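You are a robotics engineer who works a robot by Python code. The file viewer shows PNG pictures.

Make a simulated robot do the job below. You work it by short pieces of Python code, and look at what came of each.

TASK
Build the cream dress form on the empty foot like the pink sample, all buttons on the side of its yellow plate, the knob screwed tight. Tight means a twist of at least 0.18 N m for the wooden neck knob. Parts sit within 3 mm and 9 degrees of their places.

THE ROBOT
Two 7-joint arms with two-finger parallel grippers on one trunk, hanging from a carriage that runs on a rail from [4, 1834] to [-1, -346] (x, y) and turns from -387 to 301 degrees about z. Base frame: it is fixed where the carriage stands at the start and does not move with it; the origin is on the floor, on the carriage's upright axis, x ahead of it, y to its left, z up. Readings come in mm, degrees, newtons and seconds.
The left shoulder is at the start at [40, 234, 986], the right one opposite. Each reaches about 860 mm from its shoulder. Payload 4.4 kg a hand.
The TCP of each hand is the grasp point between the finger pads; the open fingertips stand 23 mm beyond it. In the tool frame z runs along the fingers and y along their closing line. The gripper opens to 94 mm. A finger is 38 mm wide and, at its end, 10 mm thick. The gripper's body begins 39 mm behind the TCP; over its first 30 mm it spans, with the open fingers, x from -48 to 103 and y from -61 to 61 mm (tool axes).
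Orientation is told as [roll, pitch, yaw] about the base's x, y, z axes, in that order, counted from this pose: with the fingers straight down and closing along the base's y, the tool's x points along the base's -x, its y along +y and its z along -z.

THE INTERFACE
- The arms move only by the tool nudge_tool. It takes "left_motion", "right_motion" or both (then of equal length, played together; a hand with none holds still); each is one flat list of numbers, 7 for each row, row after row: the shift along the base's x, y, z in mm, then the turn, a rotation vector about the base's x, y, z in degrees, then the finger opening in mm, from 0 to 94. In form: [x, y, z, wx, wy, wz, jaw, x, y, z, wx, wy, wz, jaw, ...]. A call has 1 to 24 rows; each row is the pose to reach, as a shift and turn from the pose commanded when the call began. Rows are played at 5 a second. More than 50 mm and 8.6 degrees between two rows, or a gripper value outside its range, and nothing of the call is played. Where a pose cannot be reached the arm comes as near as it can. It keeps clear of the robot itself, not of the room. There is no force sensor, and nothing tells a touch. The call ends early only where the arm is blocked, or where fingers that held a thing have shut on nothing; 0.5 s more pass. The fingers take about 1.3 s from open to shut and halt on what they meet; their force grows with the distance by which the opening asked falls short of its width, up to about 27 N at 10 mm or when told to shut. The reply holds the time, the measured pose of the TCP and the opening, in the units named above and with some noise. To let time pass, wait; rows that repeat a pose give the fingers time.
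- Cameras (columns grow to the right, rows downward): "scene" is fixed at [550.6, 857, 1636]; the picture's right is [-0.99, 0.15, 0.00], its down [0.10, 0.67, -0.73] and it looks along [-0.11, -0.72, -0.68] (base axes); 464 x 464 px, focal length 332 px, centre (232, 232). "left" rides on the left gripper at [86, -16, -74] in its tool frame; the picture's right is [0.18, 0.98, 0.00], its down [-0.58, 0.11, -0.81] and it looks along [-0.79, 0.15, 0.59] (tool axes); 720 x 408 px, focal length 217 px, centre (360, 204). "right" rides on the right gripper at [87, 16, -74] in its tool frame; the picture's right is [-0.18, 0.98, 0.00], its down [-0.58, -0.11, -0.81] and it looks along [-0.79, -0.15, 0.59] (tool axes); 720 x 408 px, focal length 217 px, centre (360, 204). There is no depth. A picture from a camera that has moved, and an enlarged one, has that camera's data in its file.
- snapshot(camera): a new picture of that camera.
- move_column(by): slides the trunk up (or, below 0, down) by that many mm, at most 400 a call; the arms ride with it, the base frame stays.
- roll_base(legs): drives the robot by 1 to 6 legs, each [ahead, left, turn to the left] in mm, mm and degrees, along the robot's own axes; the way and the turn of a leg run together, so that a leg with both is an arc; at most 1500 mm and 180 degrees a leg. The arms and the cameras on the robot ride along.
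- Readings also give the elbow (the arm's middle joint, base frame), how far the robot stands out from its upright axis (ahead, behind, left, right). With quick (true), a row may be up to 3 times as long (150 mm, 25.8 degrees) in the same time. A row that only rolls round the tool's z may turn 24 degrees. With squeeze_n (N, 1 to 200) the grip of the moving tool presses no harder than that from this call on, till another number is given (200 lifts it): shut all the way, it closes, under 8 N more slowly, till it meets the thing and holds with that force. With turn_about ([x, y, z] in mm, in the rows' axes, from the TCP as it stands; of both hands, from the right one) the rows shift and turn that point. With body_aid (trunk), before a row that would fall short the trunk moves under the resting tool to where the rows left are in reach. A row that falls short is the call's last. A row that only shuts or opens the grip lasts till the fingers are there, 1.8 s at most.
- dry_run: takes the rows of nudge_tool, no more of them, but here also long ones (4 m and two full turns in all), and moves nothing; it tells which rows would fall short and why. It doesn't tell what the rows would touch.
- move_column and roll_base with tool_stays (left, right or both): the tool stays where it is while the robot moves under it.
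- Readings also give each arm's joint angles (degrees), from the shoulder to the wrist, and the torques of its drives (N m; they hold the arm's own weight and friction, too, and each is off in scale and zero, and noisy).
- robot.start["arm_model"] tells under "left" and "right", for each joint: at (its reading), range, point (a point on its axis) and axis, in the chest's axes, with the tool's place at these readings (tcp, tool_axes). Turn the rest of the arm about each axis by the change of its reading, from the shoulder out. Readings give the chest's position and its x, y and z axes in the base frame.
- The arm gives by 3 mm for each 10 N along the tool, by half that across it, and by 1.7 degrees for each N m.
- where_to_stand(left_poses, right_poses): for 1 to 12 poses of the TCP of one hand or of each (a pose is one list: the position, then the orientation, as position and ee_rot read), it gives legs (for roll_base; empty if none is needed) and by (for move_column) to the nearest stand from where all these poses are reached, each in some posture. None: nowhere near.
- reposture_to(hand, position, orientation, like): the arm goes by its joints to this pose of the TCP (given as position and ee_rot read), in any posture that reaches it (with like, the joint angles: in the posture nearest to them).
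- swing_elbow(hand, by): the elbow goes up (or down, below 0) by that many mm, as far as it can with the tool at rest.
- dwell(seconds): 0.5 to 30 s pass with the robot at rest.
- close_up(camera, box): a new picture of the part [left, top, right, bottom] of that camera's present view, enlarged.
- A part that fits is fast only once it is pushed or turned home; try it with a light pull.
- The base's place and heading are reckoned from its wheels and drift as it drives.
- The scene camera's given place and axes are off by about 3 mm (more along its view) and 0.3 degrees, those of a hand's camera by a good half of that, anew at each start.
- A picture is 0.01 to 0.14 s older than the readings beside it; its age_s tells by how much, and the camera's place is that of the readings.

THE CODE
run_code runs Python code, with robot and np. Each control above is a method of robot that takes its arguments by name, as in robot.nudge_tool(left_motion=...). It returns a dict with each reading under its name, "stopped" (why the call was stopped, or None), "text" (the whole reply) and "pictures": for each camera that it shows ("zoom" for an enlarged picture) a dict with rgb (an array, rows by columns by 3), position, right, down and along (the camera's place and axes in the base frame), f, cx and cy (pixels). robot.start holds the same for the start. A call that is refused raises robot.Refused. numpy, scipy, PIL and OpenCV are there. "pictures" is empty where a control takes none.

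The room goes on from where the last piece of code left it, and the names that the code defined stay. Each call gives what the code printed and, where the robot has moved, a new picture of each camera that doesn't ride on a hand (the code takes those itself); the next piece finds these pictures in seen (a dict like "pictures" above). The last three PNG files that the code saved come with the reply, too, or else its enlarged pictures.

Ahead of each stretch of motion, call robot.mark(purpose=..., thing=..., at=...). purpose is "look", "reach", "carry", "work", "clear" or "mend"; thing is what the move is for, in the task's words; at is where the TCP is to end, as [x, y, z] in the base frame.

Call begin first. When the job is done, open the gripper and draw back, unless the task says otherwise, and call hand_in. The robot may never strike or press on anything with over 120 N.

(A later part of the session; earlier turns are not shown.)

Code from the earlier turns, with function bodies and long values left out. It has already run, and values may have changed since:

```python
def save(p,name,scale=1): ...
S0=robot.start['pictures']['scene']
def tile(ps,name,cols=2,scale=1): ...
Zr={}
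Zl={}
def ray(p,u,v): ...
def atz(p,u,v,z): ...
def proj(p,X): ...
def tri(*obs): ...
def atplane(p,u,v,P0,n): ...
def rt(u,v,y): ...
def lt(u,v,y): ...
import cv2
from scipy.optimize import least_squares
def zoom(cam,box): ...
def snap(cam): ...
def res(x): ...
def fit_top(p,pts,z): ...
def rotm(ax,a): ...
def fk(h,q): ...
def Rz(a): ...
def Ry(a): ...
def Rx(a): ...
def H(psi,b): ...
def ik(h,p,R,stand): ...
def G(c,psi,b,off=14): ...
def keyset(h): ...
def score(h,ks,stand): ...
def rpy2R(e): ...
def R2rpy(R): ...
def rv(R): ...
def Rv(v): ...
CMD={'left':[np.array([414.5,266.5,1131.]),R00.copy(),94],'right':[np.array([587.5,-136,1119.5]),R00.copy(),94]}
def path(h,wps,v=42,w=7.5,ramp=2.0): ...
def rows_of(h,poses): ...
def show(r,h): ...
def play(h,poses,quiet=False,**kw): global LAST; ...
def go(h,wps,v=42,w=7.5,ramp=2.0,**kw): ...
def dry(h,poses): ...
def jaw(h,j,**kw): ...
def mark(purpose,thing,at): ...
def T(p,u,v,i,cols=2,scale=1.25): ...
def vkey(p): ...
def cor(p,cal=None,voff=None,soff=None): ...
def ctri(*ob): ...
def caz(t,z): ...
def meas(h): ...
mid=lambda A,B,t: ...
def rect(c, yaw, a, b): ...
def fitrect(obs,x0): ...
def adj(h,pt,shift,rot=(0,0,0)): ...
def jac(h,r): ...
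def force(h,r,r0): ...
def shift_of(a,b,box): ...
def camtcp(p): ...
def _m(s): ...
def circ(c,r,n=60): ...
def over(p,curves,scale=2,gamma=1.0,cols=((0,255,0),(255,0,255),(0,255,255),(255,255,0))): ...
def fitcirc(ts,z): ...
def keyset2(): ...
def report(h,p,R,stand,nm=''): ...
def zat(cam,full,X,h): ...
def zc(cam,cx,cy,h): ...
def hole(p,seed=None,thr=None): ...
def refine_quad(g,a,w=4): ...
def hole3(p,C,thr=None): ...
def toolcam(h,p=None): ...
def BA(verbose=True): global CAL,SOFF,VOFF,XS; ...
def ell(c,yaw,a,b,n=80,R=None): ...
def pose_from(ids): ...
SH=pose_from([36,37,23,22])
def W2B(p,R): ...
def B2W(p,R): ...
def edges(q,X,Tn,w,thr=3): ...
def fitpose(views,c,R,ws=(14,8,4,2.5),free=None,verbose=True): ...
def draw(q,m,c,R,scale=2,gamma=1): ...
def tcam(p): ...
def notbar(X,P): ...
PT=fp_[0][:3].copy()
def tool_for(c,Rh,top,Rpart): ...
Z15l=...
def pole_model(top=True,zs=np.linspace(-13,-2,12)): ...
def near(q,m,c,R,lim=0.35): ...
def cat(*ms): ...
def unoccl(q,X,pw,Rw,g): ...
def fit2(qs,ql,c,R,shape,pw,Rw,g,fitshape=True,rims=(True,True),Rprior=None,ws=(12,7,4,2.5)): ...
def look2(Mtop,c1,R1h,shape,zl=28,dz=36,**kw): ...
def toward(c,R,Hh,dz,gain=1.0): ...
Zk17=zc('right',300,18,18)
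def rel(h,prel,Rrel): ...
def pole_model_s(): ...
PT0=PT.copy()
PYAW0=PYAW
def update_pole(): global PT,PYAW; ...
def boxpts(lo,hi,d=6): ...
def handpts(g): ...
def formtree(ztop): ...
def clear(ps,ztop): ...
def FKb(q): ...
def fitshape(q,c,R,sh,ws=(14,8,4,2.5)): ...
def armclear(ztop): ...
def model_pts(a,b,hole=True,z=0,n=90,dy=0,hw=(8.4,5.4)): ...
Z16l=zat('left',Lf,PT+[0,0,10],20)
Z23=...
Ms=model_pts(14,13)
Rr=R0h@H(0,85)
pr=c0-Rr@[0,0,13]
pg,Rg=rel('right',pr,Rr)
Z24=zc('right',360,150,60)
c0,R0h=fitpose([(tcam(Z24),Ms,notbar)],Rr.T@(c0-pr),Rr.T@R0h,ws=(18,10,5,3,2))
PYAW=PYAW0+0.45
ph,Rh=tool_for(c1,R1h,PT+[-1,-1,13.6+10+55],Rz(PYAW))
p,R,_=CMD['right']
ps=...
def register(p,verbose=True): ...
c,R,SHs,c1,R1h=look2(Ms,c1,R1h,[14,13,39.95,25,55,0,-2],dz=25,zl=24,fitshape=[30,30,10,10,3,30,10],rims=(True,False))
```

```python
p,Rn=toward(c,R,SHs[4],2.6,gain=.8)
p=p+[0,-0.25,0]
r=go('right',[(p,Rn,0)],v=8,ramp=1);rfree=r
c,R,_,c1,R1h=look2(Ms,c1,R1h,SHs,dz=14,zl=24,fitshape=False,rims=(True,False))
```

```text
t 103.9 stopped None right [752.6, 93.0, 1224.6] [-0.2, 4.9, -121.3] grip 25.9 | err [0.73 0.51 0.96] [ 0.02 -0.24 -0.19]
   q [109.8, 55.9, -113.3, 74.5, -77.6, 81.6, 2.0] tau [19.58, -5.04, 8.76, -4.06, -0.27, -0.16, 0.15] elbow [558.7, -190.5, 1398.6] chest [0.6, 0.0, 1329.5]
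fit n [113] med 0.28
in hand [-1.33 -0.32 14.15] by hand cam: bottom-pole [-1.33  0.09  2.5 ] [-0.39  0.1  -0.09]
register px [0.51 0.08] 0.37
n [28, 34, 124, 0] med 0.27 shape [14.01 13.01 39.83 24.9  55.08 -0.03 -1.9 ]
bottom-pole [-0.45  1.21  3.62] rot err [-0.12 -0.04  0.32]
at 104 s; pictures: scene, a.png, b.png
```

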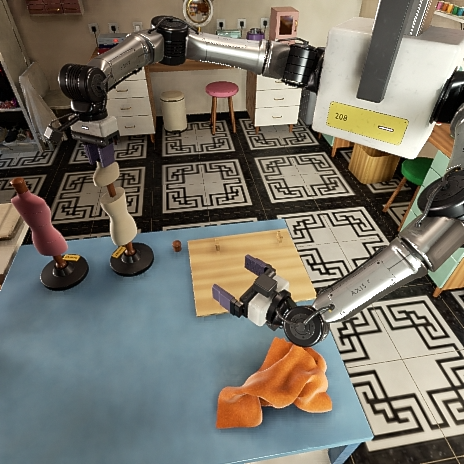

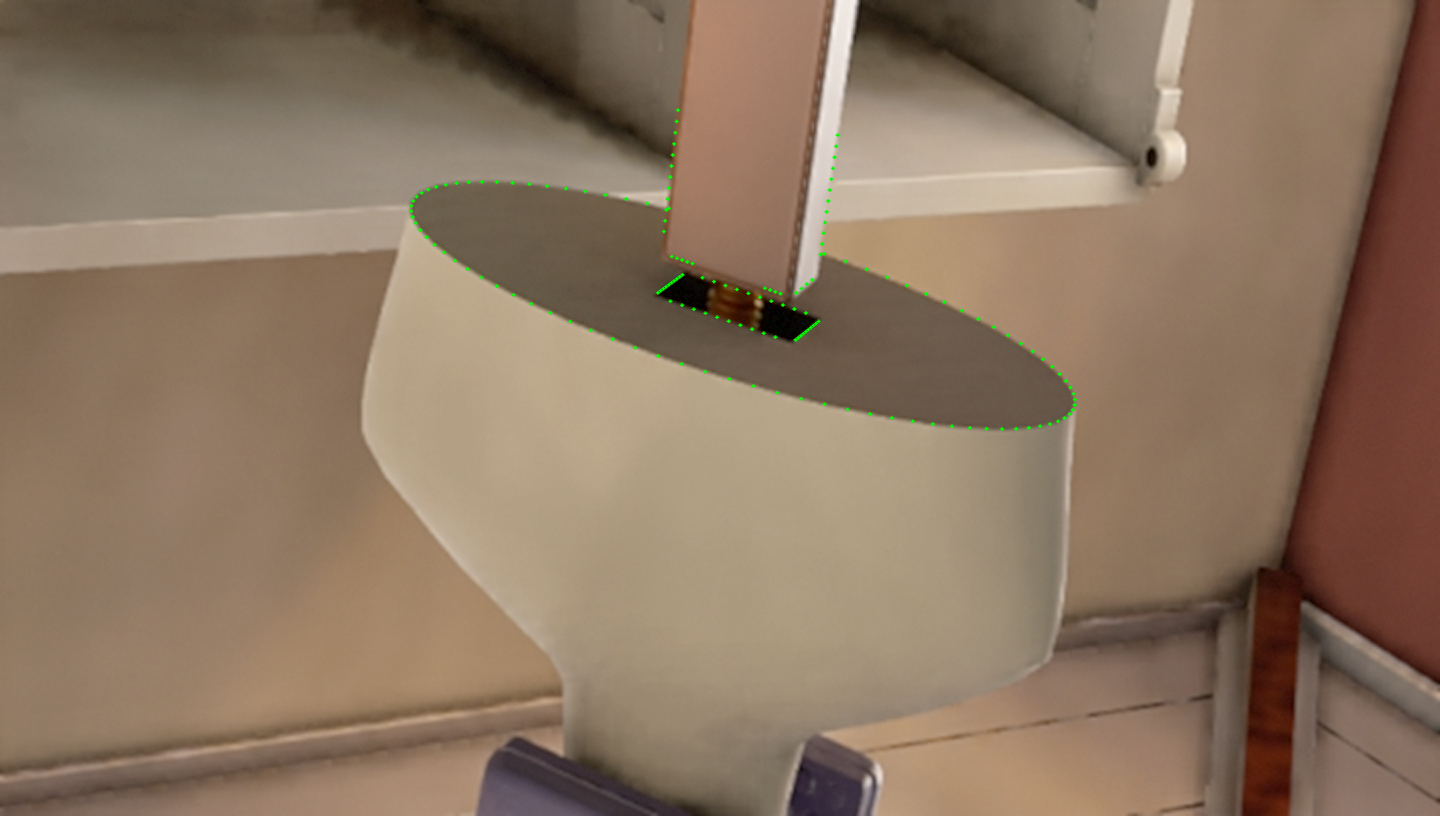

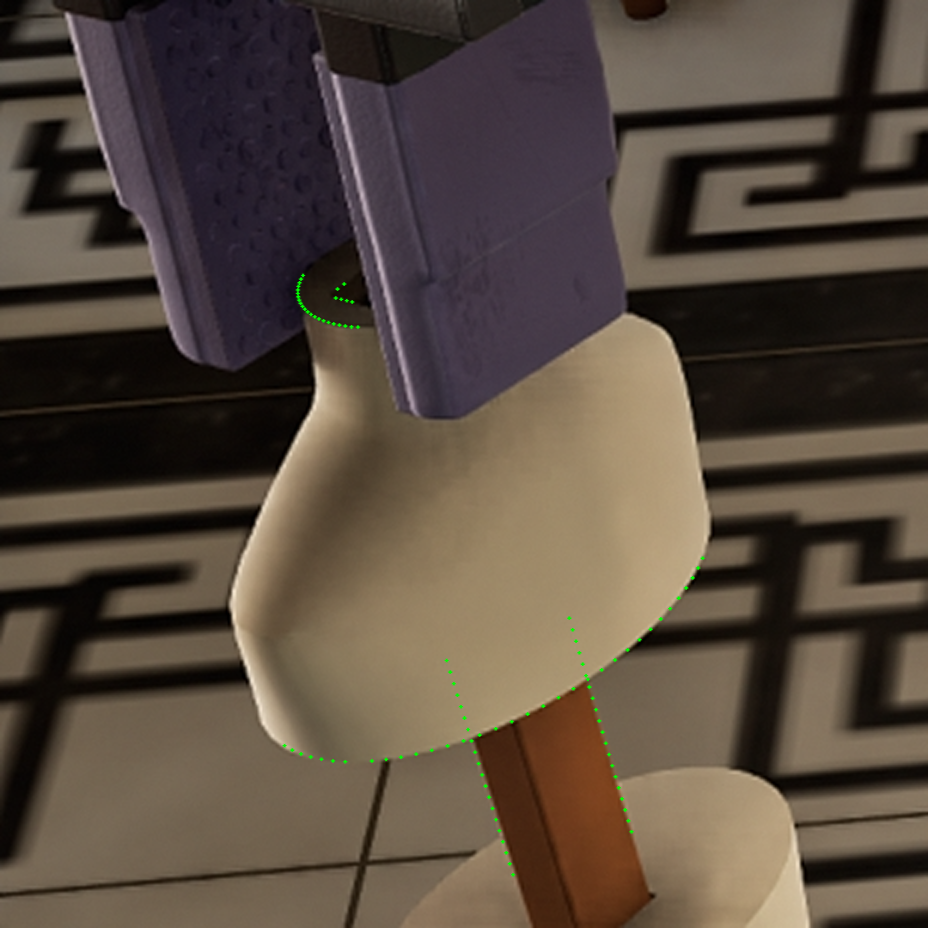

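```python
reg_old=register
def register(p,verbose=True):
    q=cor(p);tot=np.array([0.15,2.7])*p['f']/1843;q['cx']+=tot[0];q['cy']+=tot[1];print(p['position'],Z16l['position'],Z15l['position']);return q
c,R,_,c1,R1h=look2(Ms,c1,R1h,SHs,dz=14,zl=24,fitshape=False,rims=(True,False))
```

```text
fit n [107] med 0.28
in hand [-1.3  -0.31 14.13] by hand cam: bottom-pole [-1.27  0.18  2.53] [-0.33  0.07 -0.07]
[ 405.5  471.  1008.3] [ 405.5  471.  1008.3] [ 405.5  470.9 1008.2]
n [29, 34, 124, 0] med 0.11 shape [14.01 13.01 39.83 24.91 55.09 -0.03 -1.91]
bottom-pole [-0.17  0.85  3.26] rot err [-0.05 -0.11  0.12]
at 104 s; pictures: a.png, b.png
```

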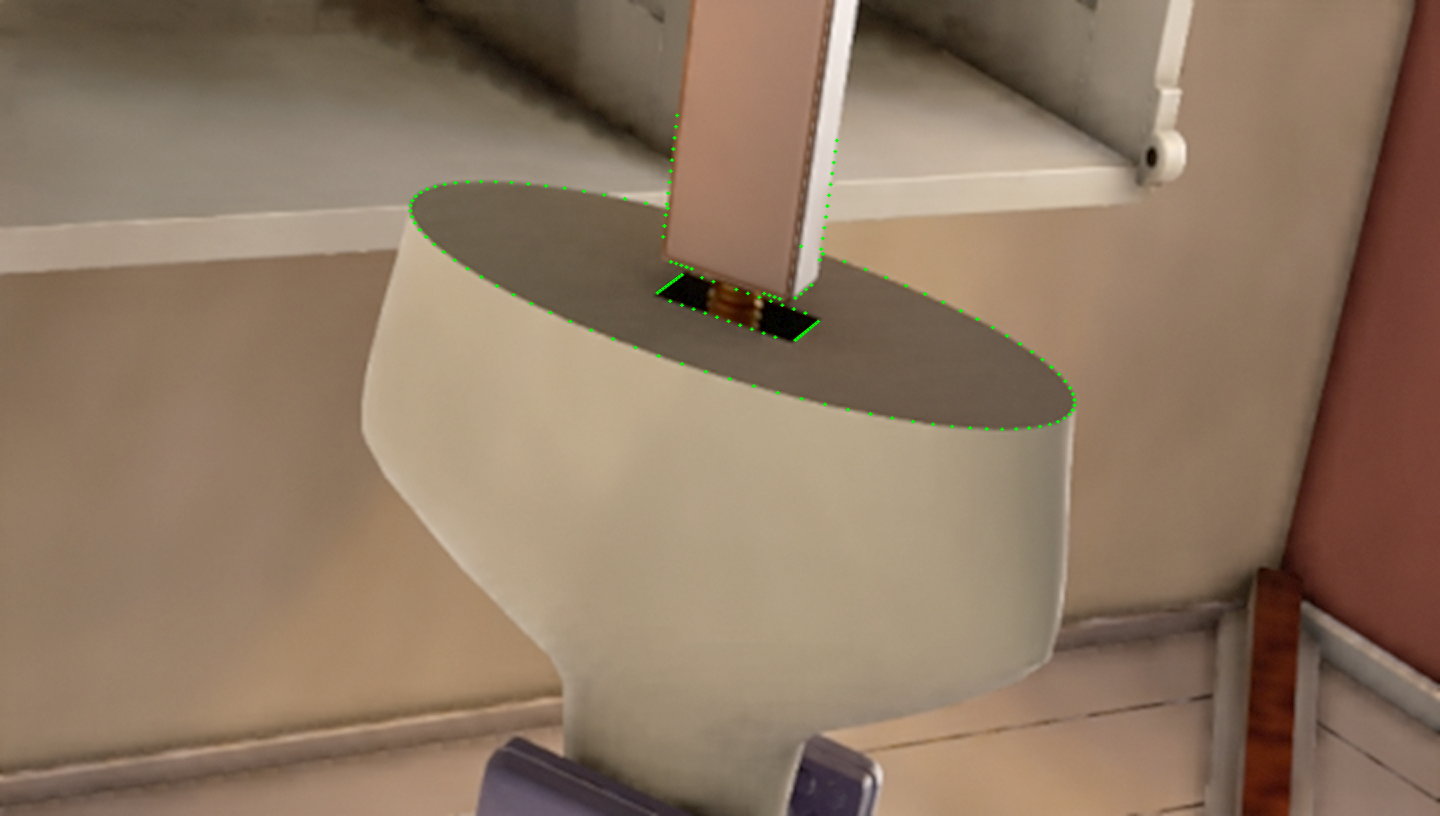

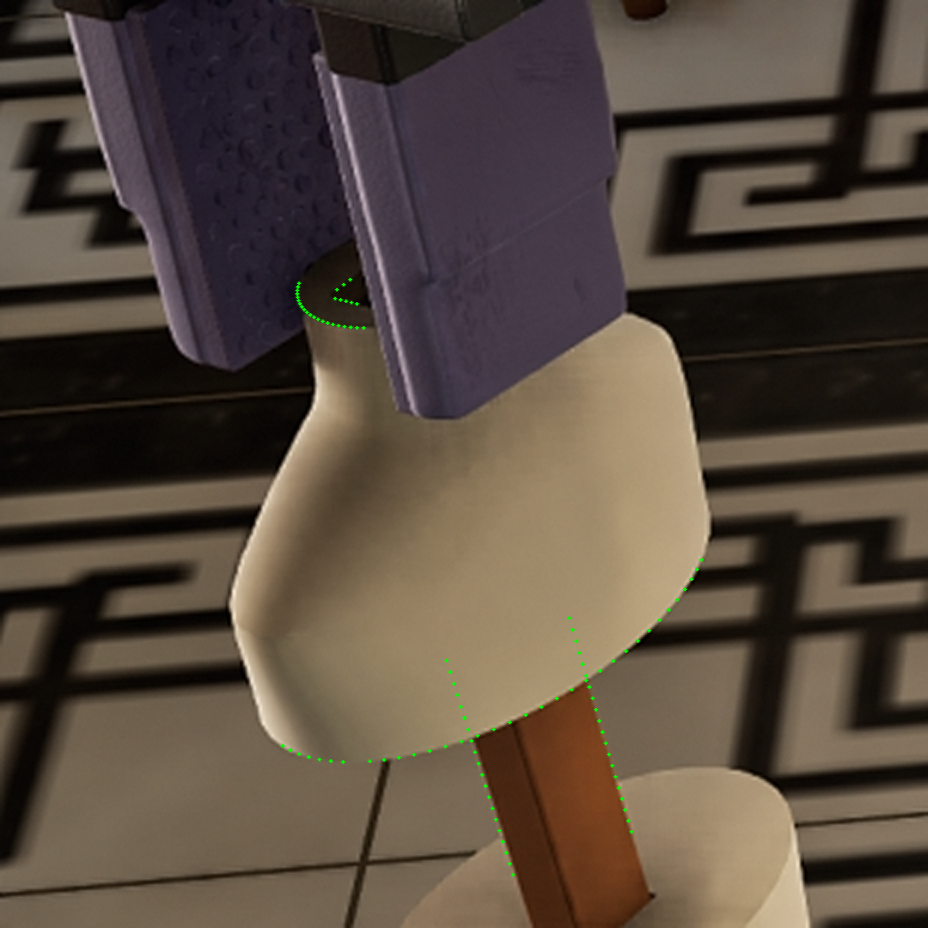

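```python
p,Rn,_=CMD['right'];p=p+[0.15,-0.75,0]
r=play('right',[(p-[0,0,z],Rn,0) for z in (0.8,2.2,4,6,8)])
f=force('right',r,rfree);print(f)
Lf=snap('left');Z16l=zat('left',Lf,PT+[0,0,10],20);save(Z16l,'a.png',1.5)
Z16=zc('right',360,155,85);c2,R2h=fitpose([(tcam(Z16),Ms,notbar)],c1,R1h,ws=(8,5,3,2));print(c2-c1,rv(R1h.T@R2h))
if f[2]>-3 and np.linalg.norm(c2-c1)<0.6 and np.linalg.norm(rv(R1h.T@R2h))<1.2:
    p,Rn,_=CMD['right']
    r=go('right',[(p+[0,0,-48.8],Rn,0)],v=10,ramp=2.5);print(force('right',r,rfree))
    Z16=zc('right',360,155,85);c2,R2h=fitpose([(tcam(Z16),Ms,notbar)],c1,R1h,ws=(8,5,3,2));print(c2-c1,rv(R1h.T@R2h))
    save(zat('scene',S0,[753,92,1010],62),'b.png',2.5)
Zk=zat('scene',S0,[610,70,858],11)
tile([cv2.resize(Zk['rgb'],(408,408)),Zk17['rgb'][:,156:564],Zr['knob']['rgb'][:,156:564],Zl['pole']['rgb'][:,156:564]],'c.png',2,2)
```

```text
t 105.2 stopped None right [752.1, 91.6, 1216.0] [-0.2, 4.9, -121.3] grip 25.9 | err [ 0.08 -0.14  0.36] [ 0.02 -0.24 -0.19]
   q [109.0, 56.1, -113.4, 74.7, -77.9, 80.8, 2.0] tau [19.62, -5.22, 8.78, -4.17, -0.27, -0.21, 0.13] elbow [559.2, -189.8, 1395.9] chest [0.6, 0.0, 1329.4]
[ 0.52  0.42  0.   -0.02  0.05  0.02]
fit n [105] med 0.19
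[ 0.11  0.02 -0.07] [ 0.06 -0.32 -0.03]
t 107.1 stopped None right [753.6, 91.4, 1169.0] [-0.3, 4.9, -121.3] grip 25.9 | err [ 1.58 -0.34  2.16] [ 0.07 -0.15 -0.18]
   q [104.3, 56.4, -113.6, 75.2, -79.2, 76.0, 2.3] tau [16.38, -4.45, 7.14, -4.07, -0.23, -0.11, 0.05] elbow [567.3, -187.6, 1375.0] chest [1.0, 0.0, 1329.6]
[ 1.06 -0.23 -5.32  0.09  0.19  0.11]
fit n [93] med 0.19
[ 0.3   0.08 -0.28] [ 0.52 -0.51 -0.08]
at 107 s; pictures: scene, a.png, b.png, c.png
```

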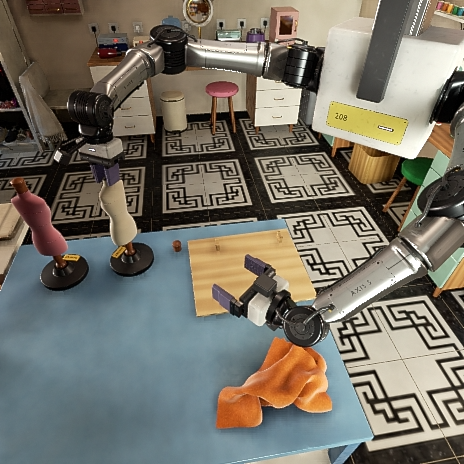

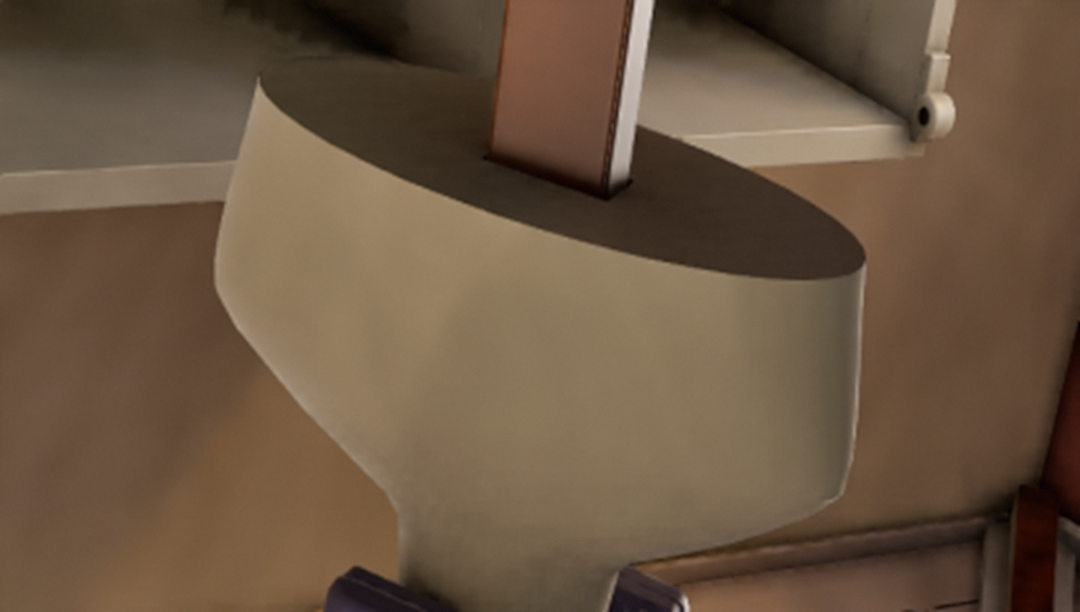

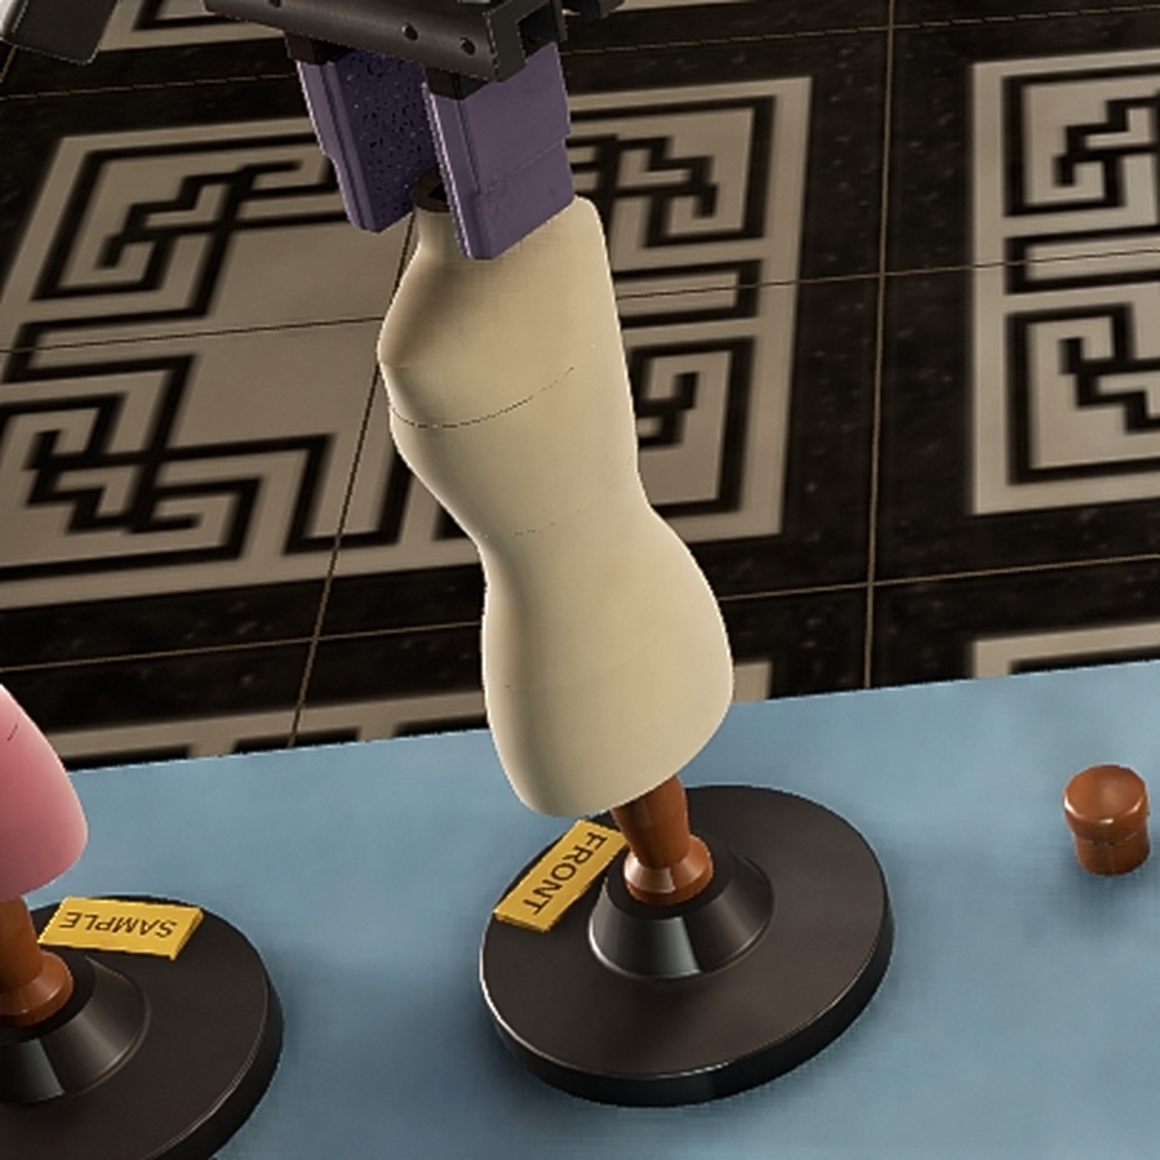

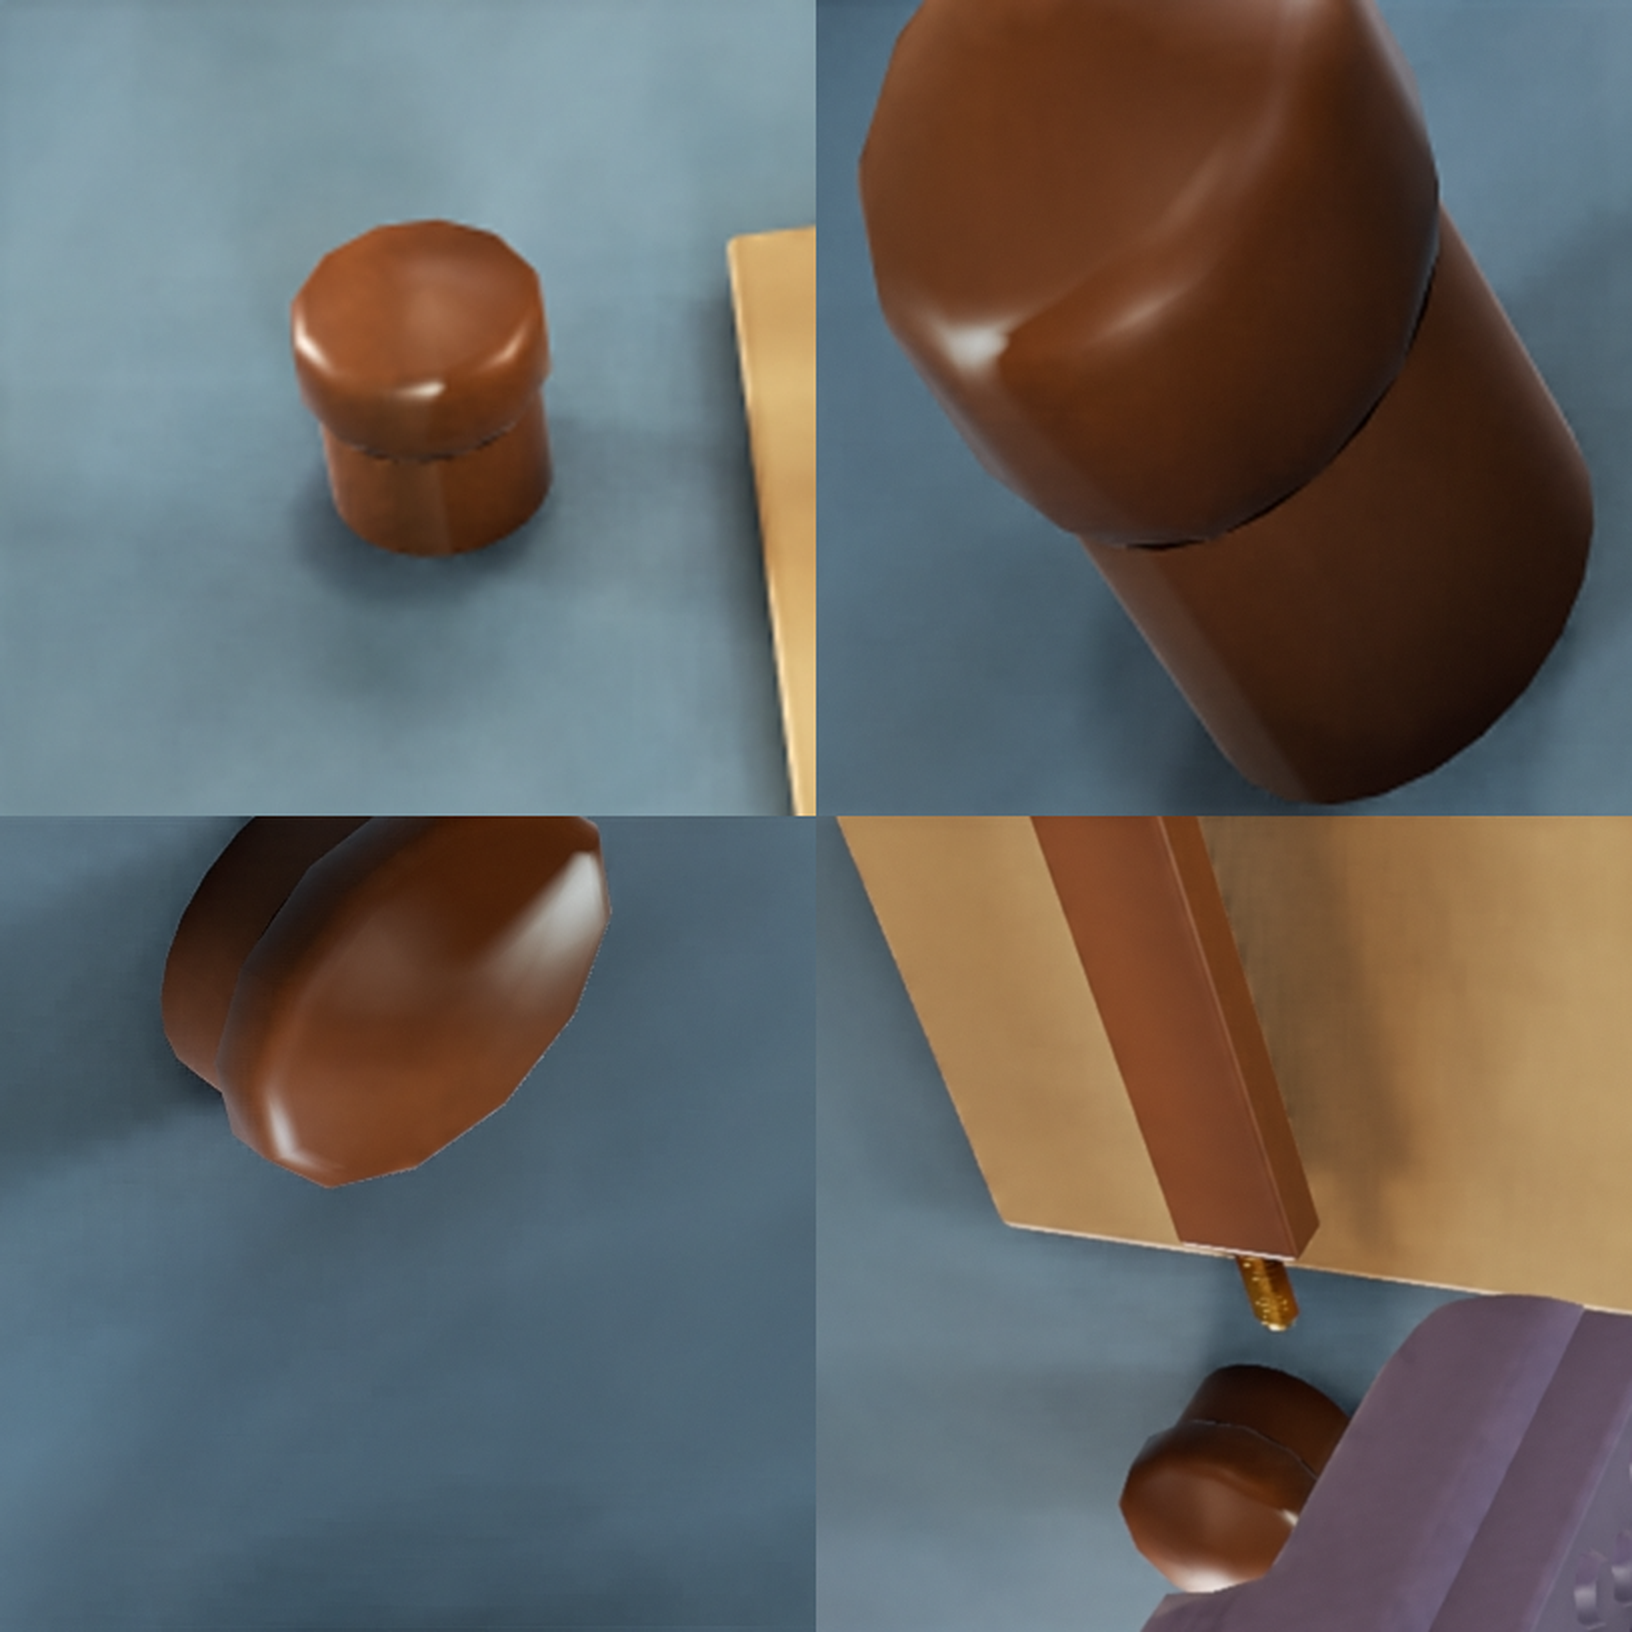

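```python
k=464/816
TZ=840.7
bc=fitcirc([(Zk,u*k,v*k) for u,v in [(331,500),(350,530),(390,550),(430,555),(480,548),(525,525),(552,480)]],TZ);print(bc)
f17=lambda u,v:(Zk17,(u-816)/2+156,v/2)
print(fitcirc([f17(u,v) for u,v in [(1594,520),(1578,610),(1528,692),(1440,770),(1330,804),(1262,785)]],TZ))
vs=[(Zk,u*k,v*k) for u,v in [(291,305),(318,259),(372,227),(438,219),(499,236),(538,274)]]
vr=[(Zr['knob'],u/2+156,(v-816)/2) for u,v in [(611,910),(574,1016),(504,1106),(415,1168),(330,1188)]]
for z in (868,870,872,874):
    for nm,V in (('s',vs),('r',vr)):
        cc=fitcirc(V,z);P=np.array([caz(t,z)[:2] for t in V])-cc[:2];print(z,nm,cc,np.degrees(np.arctan2(P[:,1],P[:,0])))
```

```text
[607.88  64.5   13.25]
[603.54  62.53  12.58]
868 s [607.99  63.6   14.54] [  -9.36  -41.1   -71.95 -102.53 -134.83 -167.87]
868 r [608.61  65.04  14.46] [108.58  76.18  46.88  16.33 -15.1 ]
870 s [607.84  65.66  14.5 ] [  -9.36  -41.1   -71.95 -102.53 -134.83 -167.87]
870 r [607.94  63.91  14.38] [108.58  76.18  46.88  16.33 -15.1 ]
872 s [607.68  67.73  14.46] [  -9.36  -41.1   -71.95 -102.53 -134.83 -167.87]
872 r [607.27  62.77  14.29] [108.58  76.18  46.88  16.33 -15.1 ]
874 s [607.53  69.79  14.43] [  -9.36  -41.1   -71.95 -102.53 -134.83 -167.87]
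874 r [606.6   61.64  14.2 ] [108.58  76.18  46.88  16.33 -15.1 ]
at 107 s; pictures: none, as the robot has not moved
```

```python
KN=np.array([608,64.5,TZ])
pg,Rg=W2B(KN+[0,0,32],H(211.8,90));pre=pg+[0,0,42]
p,Rn,_=CMD['right'];CMD['right'][2]=50
pt=path('right',[(p+[-3,-2,32],H(64,86),50),([660,70,1190],H(100,90),50),([612,62,1060],H(165,90),50),(pre,Rg,50)],w=8.3)
clear(pt,1154)
ph,Rh=W2B(PT+[0,0,13.6+8+32],H(211.8,90))
ok=dry('right',pt+[(pg,Rg,50)]) and dry('right',pt[1::2]+[(pg,Rg,50),(pre,Rg,50),(np.array([640,70,1200.]),Rh,50),(ph,Rh,50)]+[(ph-[0,0,15],Rz(-a)@Rh,50) for a in range(0,301,50)])
CMD['right'][2]=0
if ok:
    mark('clear','shoulder section',p+[0,0,32])
    r=jaw('right',50,quiet=True)
    mark('reach','wooden neck knob',pg)
    r=play('right',pt)
    R26=snap('right');save(R26,'a.png',2)
    Z26=zat('right',R26,KN+[0,0,16],42)
    def gon(c,r,ph_): a=np.radians(ph_+30*np.arange(13));return np.array(c)+r*np.stack([np.cos(a),np.sin(a),0*a],1)
    save({'rgb':over(Z26,[circ(KN,13.1),gon(KN+[0,0,28.3],14.8,16.8)],2)},'b.png')
    Z26s=zat('scene',S0,PT0+[0,0,4],16);Lf=snap('left');Z26l=zat('left',Lf,PT0+[0,0,10],17)
    tile([Z26s['rgb'][28:436],Z26l['rgb'][:,128:592]],'c.png',2,2)
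```

```text
clearance hand,wrist [(12, 113), (23, 134), (13, 135), (10, 137), (28, 142), (45, 146), (52, 147), (51, 143), (52, 137), (57, 128), (61, 118), (63, 108), (60, 97), (60, 88), (58, 79), (60, 68), (64, 60), (65, 56), (62, 53), (59, 51), (59, 51)]
dry: 22 every row is in reach
dry: 21 every row is in reach
t 112.7 stopped None right [608.2, 62.9, 914.0] [0.1, 0.0, 32.2] grip 49.9 | err [ 0.38 -2.06 -0.63] [0.08 0.05 0.21]
   q [84.1, 55.3, -125.1, 93.7, -97.2, 50.4, -125.4] tau [17.93, 1.04, 6.86, -2.06, -0.22, 0.11, 0.13] elbow [562.3, -183.3, 1288.4] chest [-0.0, 0.1, 1327.5]
at 113 s; pictures: scene, a.png, b.png, c.png
```

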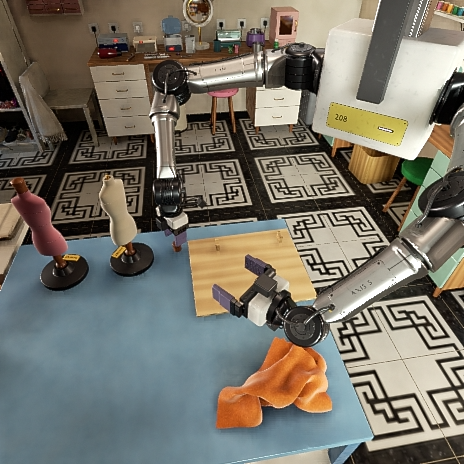

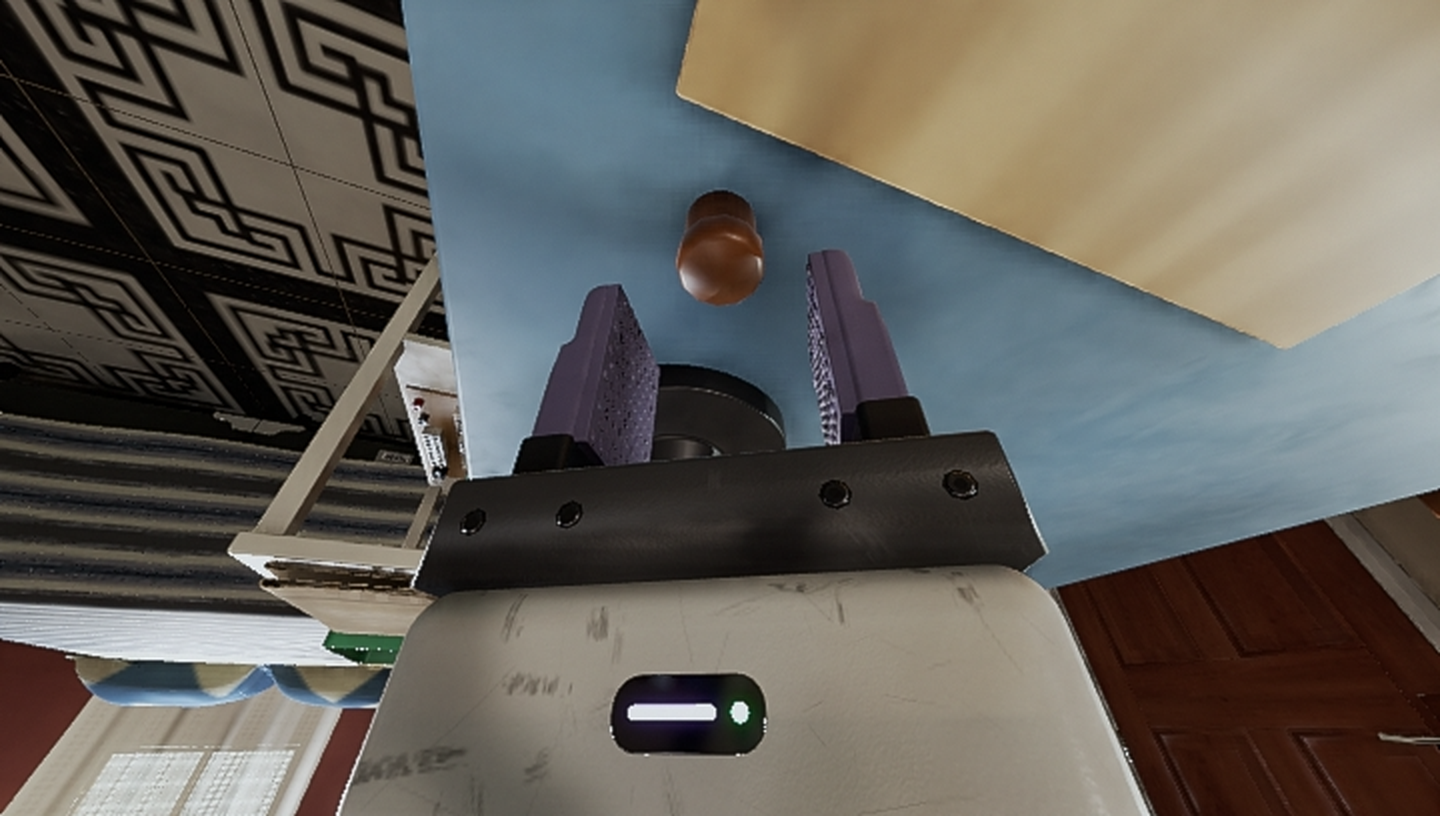

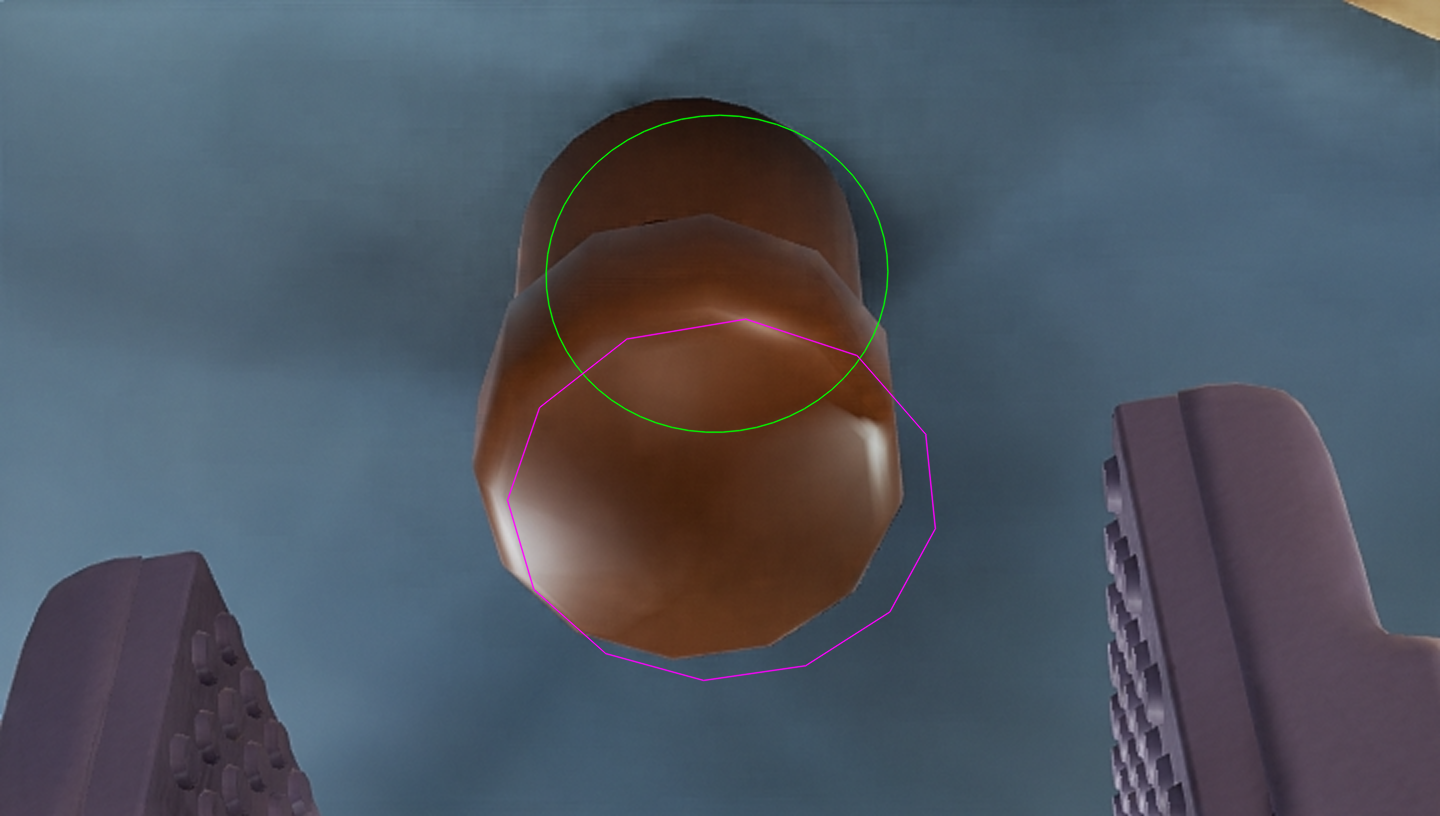

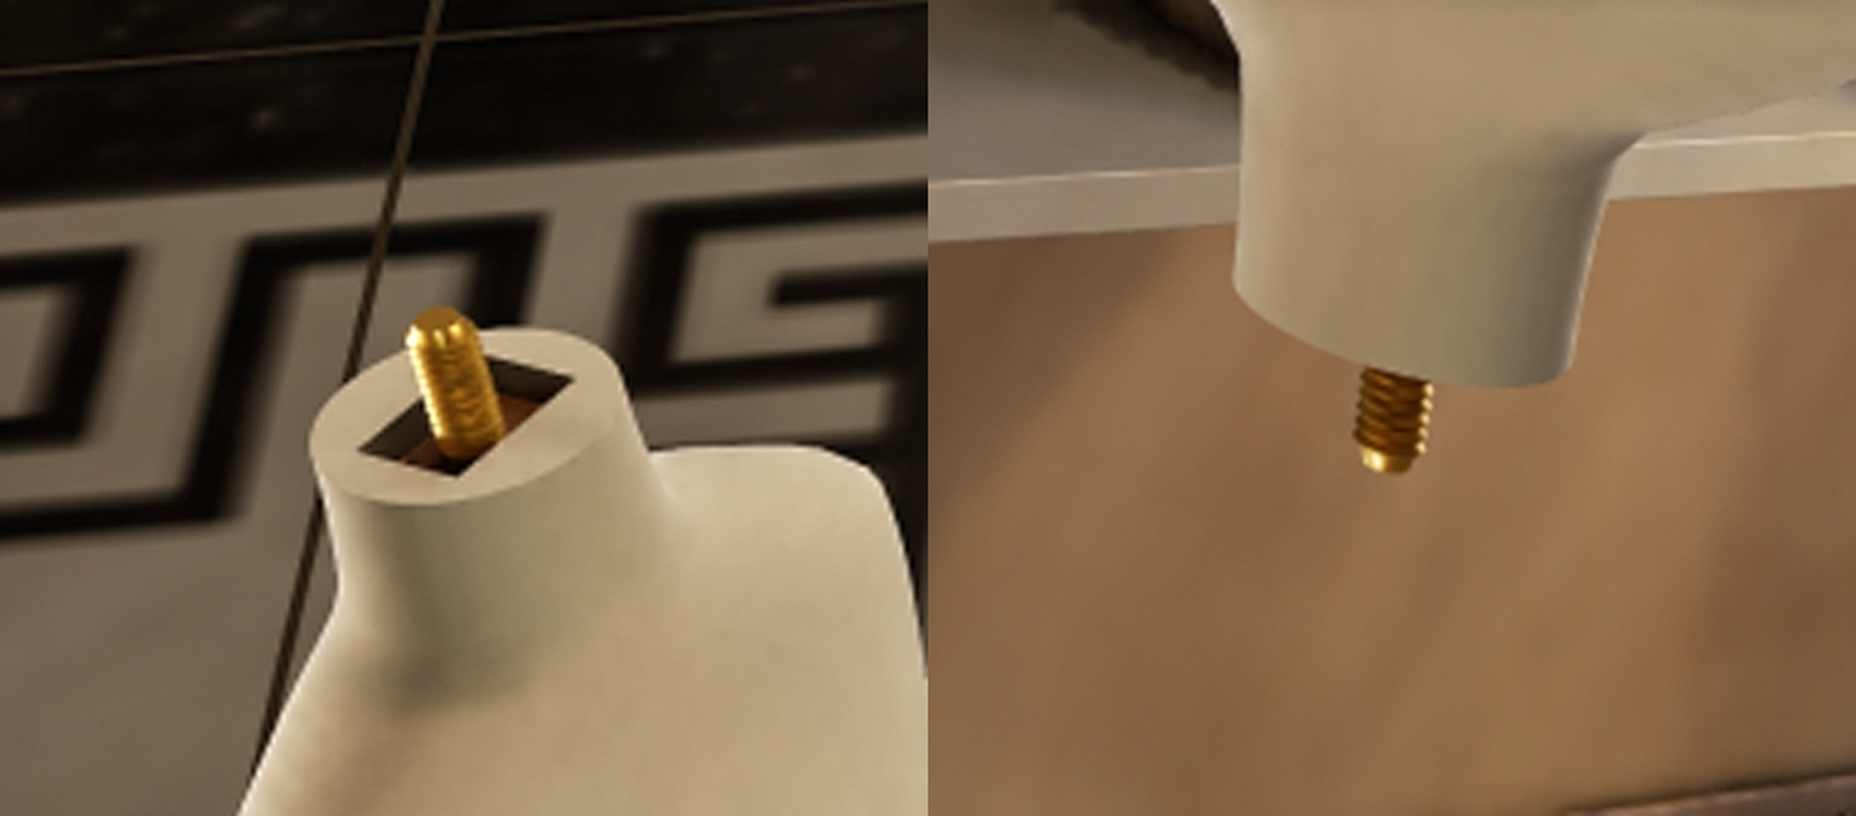

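```python
q=tcam(Z26);pw,Rw=B2W(*camtcp(R26));RK=Rw.T@Rz(211.8);ck=Rw.T@(KN-pw)
tv=[(473,467),(502,565),(576,632),(673,659),(772,645),(854,592),(903,497)];bv=[(511,300),(590,235),(708,213),(818,250),(886,333)];bc_=[(537,185),(575,135),(640,103),(700,97),(770,118),(822,157)]
def pl(pts,z): return np.array([(atplane(q,u/2,v/2,ck+RK[:,2]*z,RK[:,2])-ck)@RK for u,v in pts])[:,:2]
def res(x):
    a=np.radians(x[3]+105+30*np.arange(7))*1;b=np.radians(x[3]+75-30*np.arange(5))
    A=pl(tv,28.3)-x[:2];B=pl(bv,x[4])-x[:2]
    def g(P):
        an=np.degrees(np.arctan2(P[:,1],P[:,0]));return np.r_[np.linalg.norm(P,axis=1)-x[2],np.radians((an-x[3])%30-15)*15]
    return np.r_[g(A),g(B),np.linalg.norm(pl(bc_,x[5])-x[:2],axis=1)-13]
s=least_squares(res,[1,2,15,0,20,0]);print(s.x,np.abs(s.fun).max())
ck=ck+RK@[s.x[0],s.x[1],s.x[5]];RK=RK@Rz(s.x[3]);KR,KZ1,KZ2=s.x[2],s.x[4]-s.x[5],28.3-s.x[5];print(ck,KR,KZ1,KZ2)
def knob_model():
    P=[];Tn=[]
    for z,rng in ((KZ2,range(135,225,30)),(KZ1,range(-45,45,30))):
        for a in rng:
            A=Rz(a)@[KR,0,z];B=Rz(a+30)@[KR,0,z]
            for t in np.linspace(.15,.85,6): P.append(A+(B-A)*t);Tn.append((B-A)/np.linalg.norm(B-A))
    for a in range(-66,55,5): P.append(Rz(a)@[13,0,0]);Tn.append(Rz(a)@[0,1,0])
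    return np.array(P),np.array(Tn),np.zeros(len(P))
Mk=knob_model()
Rr=RK@H(0,90);pr=ck+RK@[0,0,32]
pg,Rg=rel('right',pr,Rr);print(pg,rv(Rr))
r=go('right',[(pg,Rg,44)],v=16)
Z27=zc('right',362,135,60);ck,RK=fitpose([(tcam(Z27),Mk,notbar)],Rr.T@(ck-pr),Rr.T@RK,ws=(14,8,4,2),free=[0,1,2,5])
print('knob bottom in tool',ck,rv(H(0,90)@RK))
save({'rgb':draw(tcam(Z27),Mk,ck,RK,2,.7)},'a.png')
```

```text
[ 2.52  1.89 14.75 -0.29 19.63  1.46] 0.529756183886945
[ 1.73 -0.61 71.19] 14.753108636489966 18.167991683763457 26.837633003586475
[606.55  63.61 875.43] [ 0.26 -0.1   0.64]
t 114.0 stopped None right [606.0, 62.1, 876.0] [-0.1, -0.4, 31.7] grip 44.1 | err [-0.55 -1.51  0.57] [ 0.29 -0.17  0.34]
   q [79.2, 52.6, -125.0, 89.3, -98.8, 46.6, -124.4] tau [17.06, 1.04, 6.75, -2.43, -0.22, -0.09, 0.15] elbow [564.7, -173.1, 1266.2] chest [-0.0, 0.0, 1327.5]
fit n [46] med 0.36
knob bottom in tool [ 0.76  0.57 32.78] [ 0.   -0.   -0.26]
at 114 s; pictures: scene, a.png
```

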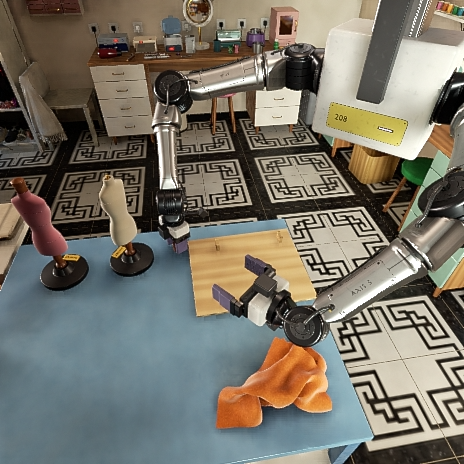

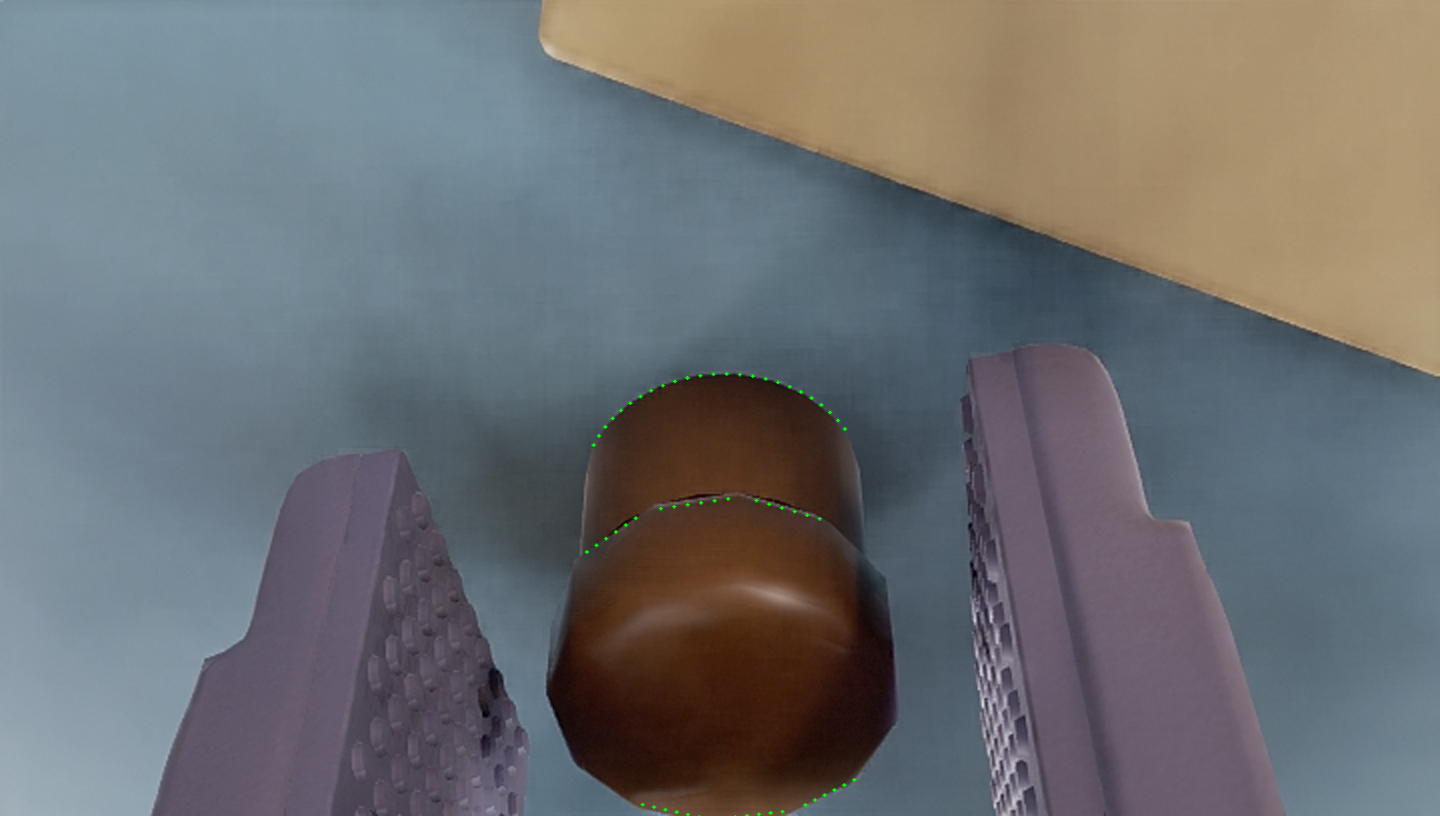

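```python
r=jaw('right',0,squeeze_n=200)
Z28=zc('right',362,150,60);ck,RK=fitpose([(tcam(Z28),Mk,notbar)],ck,RK,ws=(8,4,2),free=[0,1,2,5]);print(ck,rv(H(0,90)@RK))
STUD=atz(cor(Z26s),438/2,319/2+28,PT0[2]+13.6);print(STUD,STUD-PT)
cn,Rneck=fitpose([(cor(Z26s),Ms,None)],PT+[0,0,3],Rz(PYAW),ws=(6,4,2),free=[0,1,5]);print('neck',cn,rv(Rneck))
ph,Rh=tool_for(ck,RK,STUD+[-.5,-.5,7],Rz(211.8));Rh=H(212,90)
p,R,_=CMD['right']
ps=path('right',[(p+[0,0,40],R,0),([628,68,1100],Rh,0),([695,81,1215],Rh,0),(ph,Rh,0)])
clear([(a,b,28) for a,b,_ in ps],1154);print([(a+b@ck).round(0).tolist() for a,b,_ in ps[-5:]])
if r['right_grip_width']>24 and dry('right',ps):
    mark('carry','wooden neck knob',ph-[0,0,12])
    r=play('right',ps);rfree=r
    Z29=zc('right',362,130,70);ck,RK=fitpose([(tcam(Z29),Mk,notbar)],ck,RK,ws=(8,4,2),free=[0,1,2,5]);print(ck,rv(H(0,90)@RK))
    Z29s=zat('scene',S0,PT0+[0,0,14],16);Lf=snap('left');Z29l=zat('left',Lf,PT0+[0,0,18],15)
    save(Z29l,'a.png',2);save(Z29s,'b.png',2);save(Z29,'c.png',2)
```

```text
t 115.0 stopped None right [606.0, 62.5, 875.7] [-0.1, -0.4, 31.3] grip 28.6 | err [-0.55 -1.11  0.27] [ 0.29 -0.17 -0.06]
   q [79.2, 52.6, -124.9, 89.2, -98.8, 46.6, -124.0] tau [18.1, 1.67, 6.63, -2.56, -0.19, 0.01, 0.12] elbow [564.7, -173.1, 1266.2] chest [-0.0, 0.1, 1327.5]
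fit n [54] med 0.4
[ 1.56  0.23 31.6 ] [ 0.   -0.   -1.19]
[ 752.69   92.55 1164.62] [-0.18  0.22 13.6 ]
fit n [117] med 0.2
neck [ 752.95   91.61 1154.02] [ 0.    0.   58.87]
clearance hand,wrist [(54, 57), (60, 53), (63, 55), (57, 57), (52, 68), (50, 81), (53, 99), (56, 118), (52, 139), (50, 157), (29, 152), (21, 142), (19, 139)]
[[655.0, 73.0, 1148.0], [679.0, 77.0, 1178.0], [716.0, 85.0, 1182.0], [743.0, 91.0, 1175.0], [752.0, 93.0, 1172.0]]
dry: 13 every row is in reach
t 118.0 stopped None right [754.1, 93.1, 1202.4] [0.1, 0.0, 32.2] grip 28.6 | err [ 0.75 -0.56 -0.74] [0.08 0.05 0.2 ]
   q [106.9, 53.6, -113.3, 70.8, -77.4, 84.4, -152.7] tau [20.3, -4.33, 8.15, -4.06, -0.22, -0.06, 0.14] elbow [560.9, -169.0, 1390.6] chest [1.1, 0.2, 1331.4]
fit n [51] med 0.39
[ 1.46  0.3  31.7 ] [ 0.   -0.   -0.56]
at 118 s; pictures: scene, a.png, b.png, c.png
```

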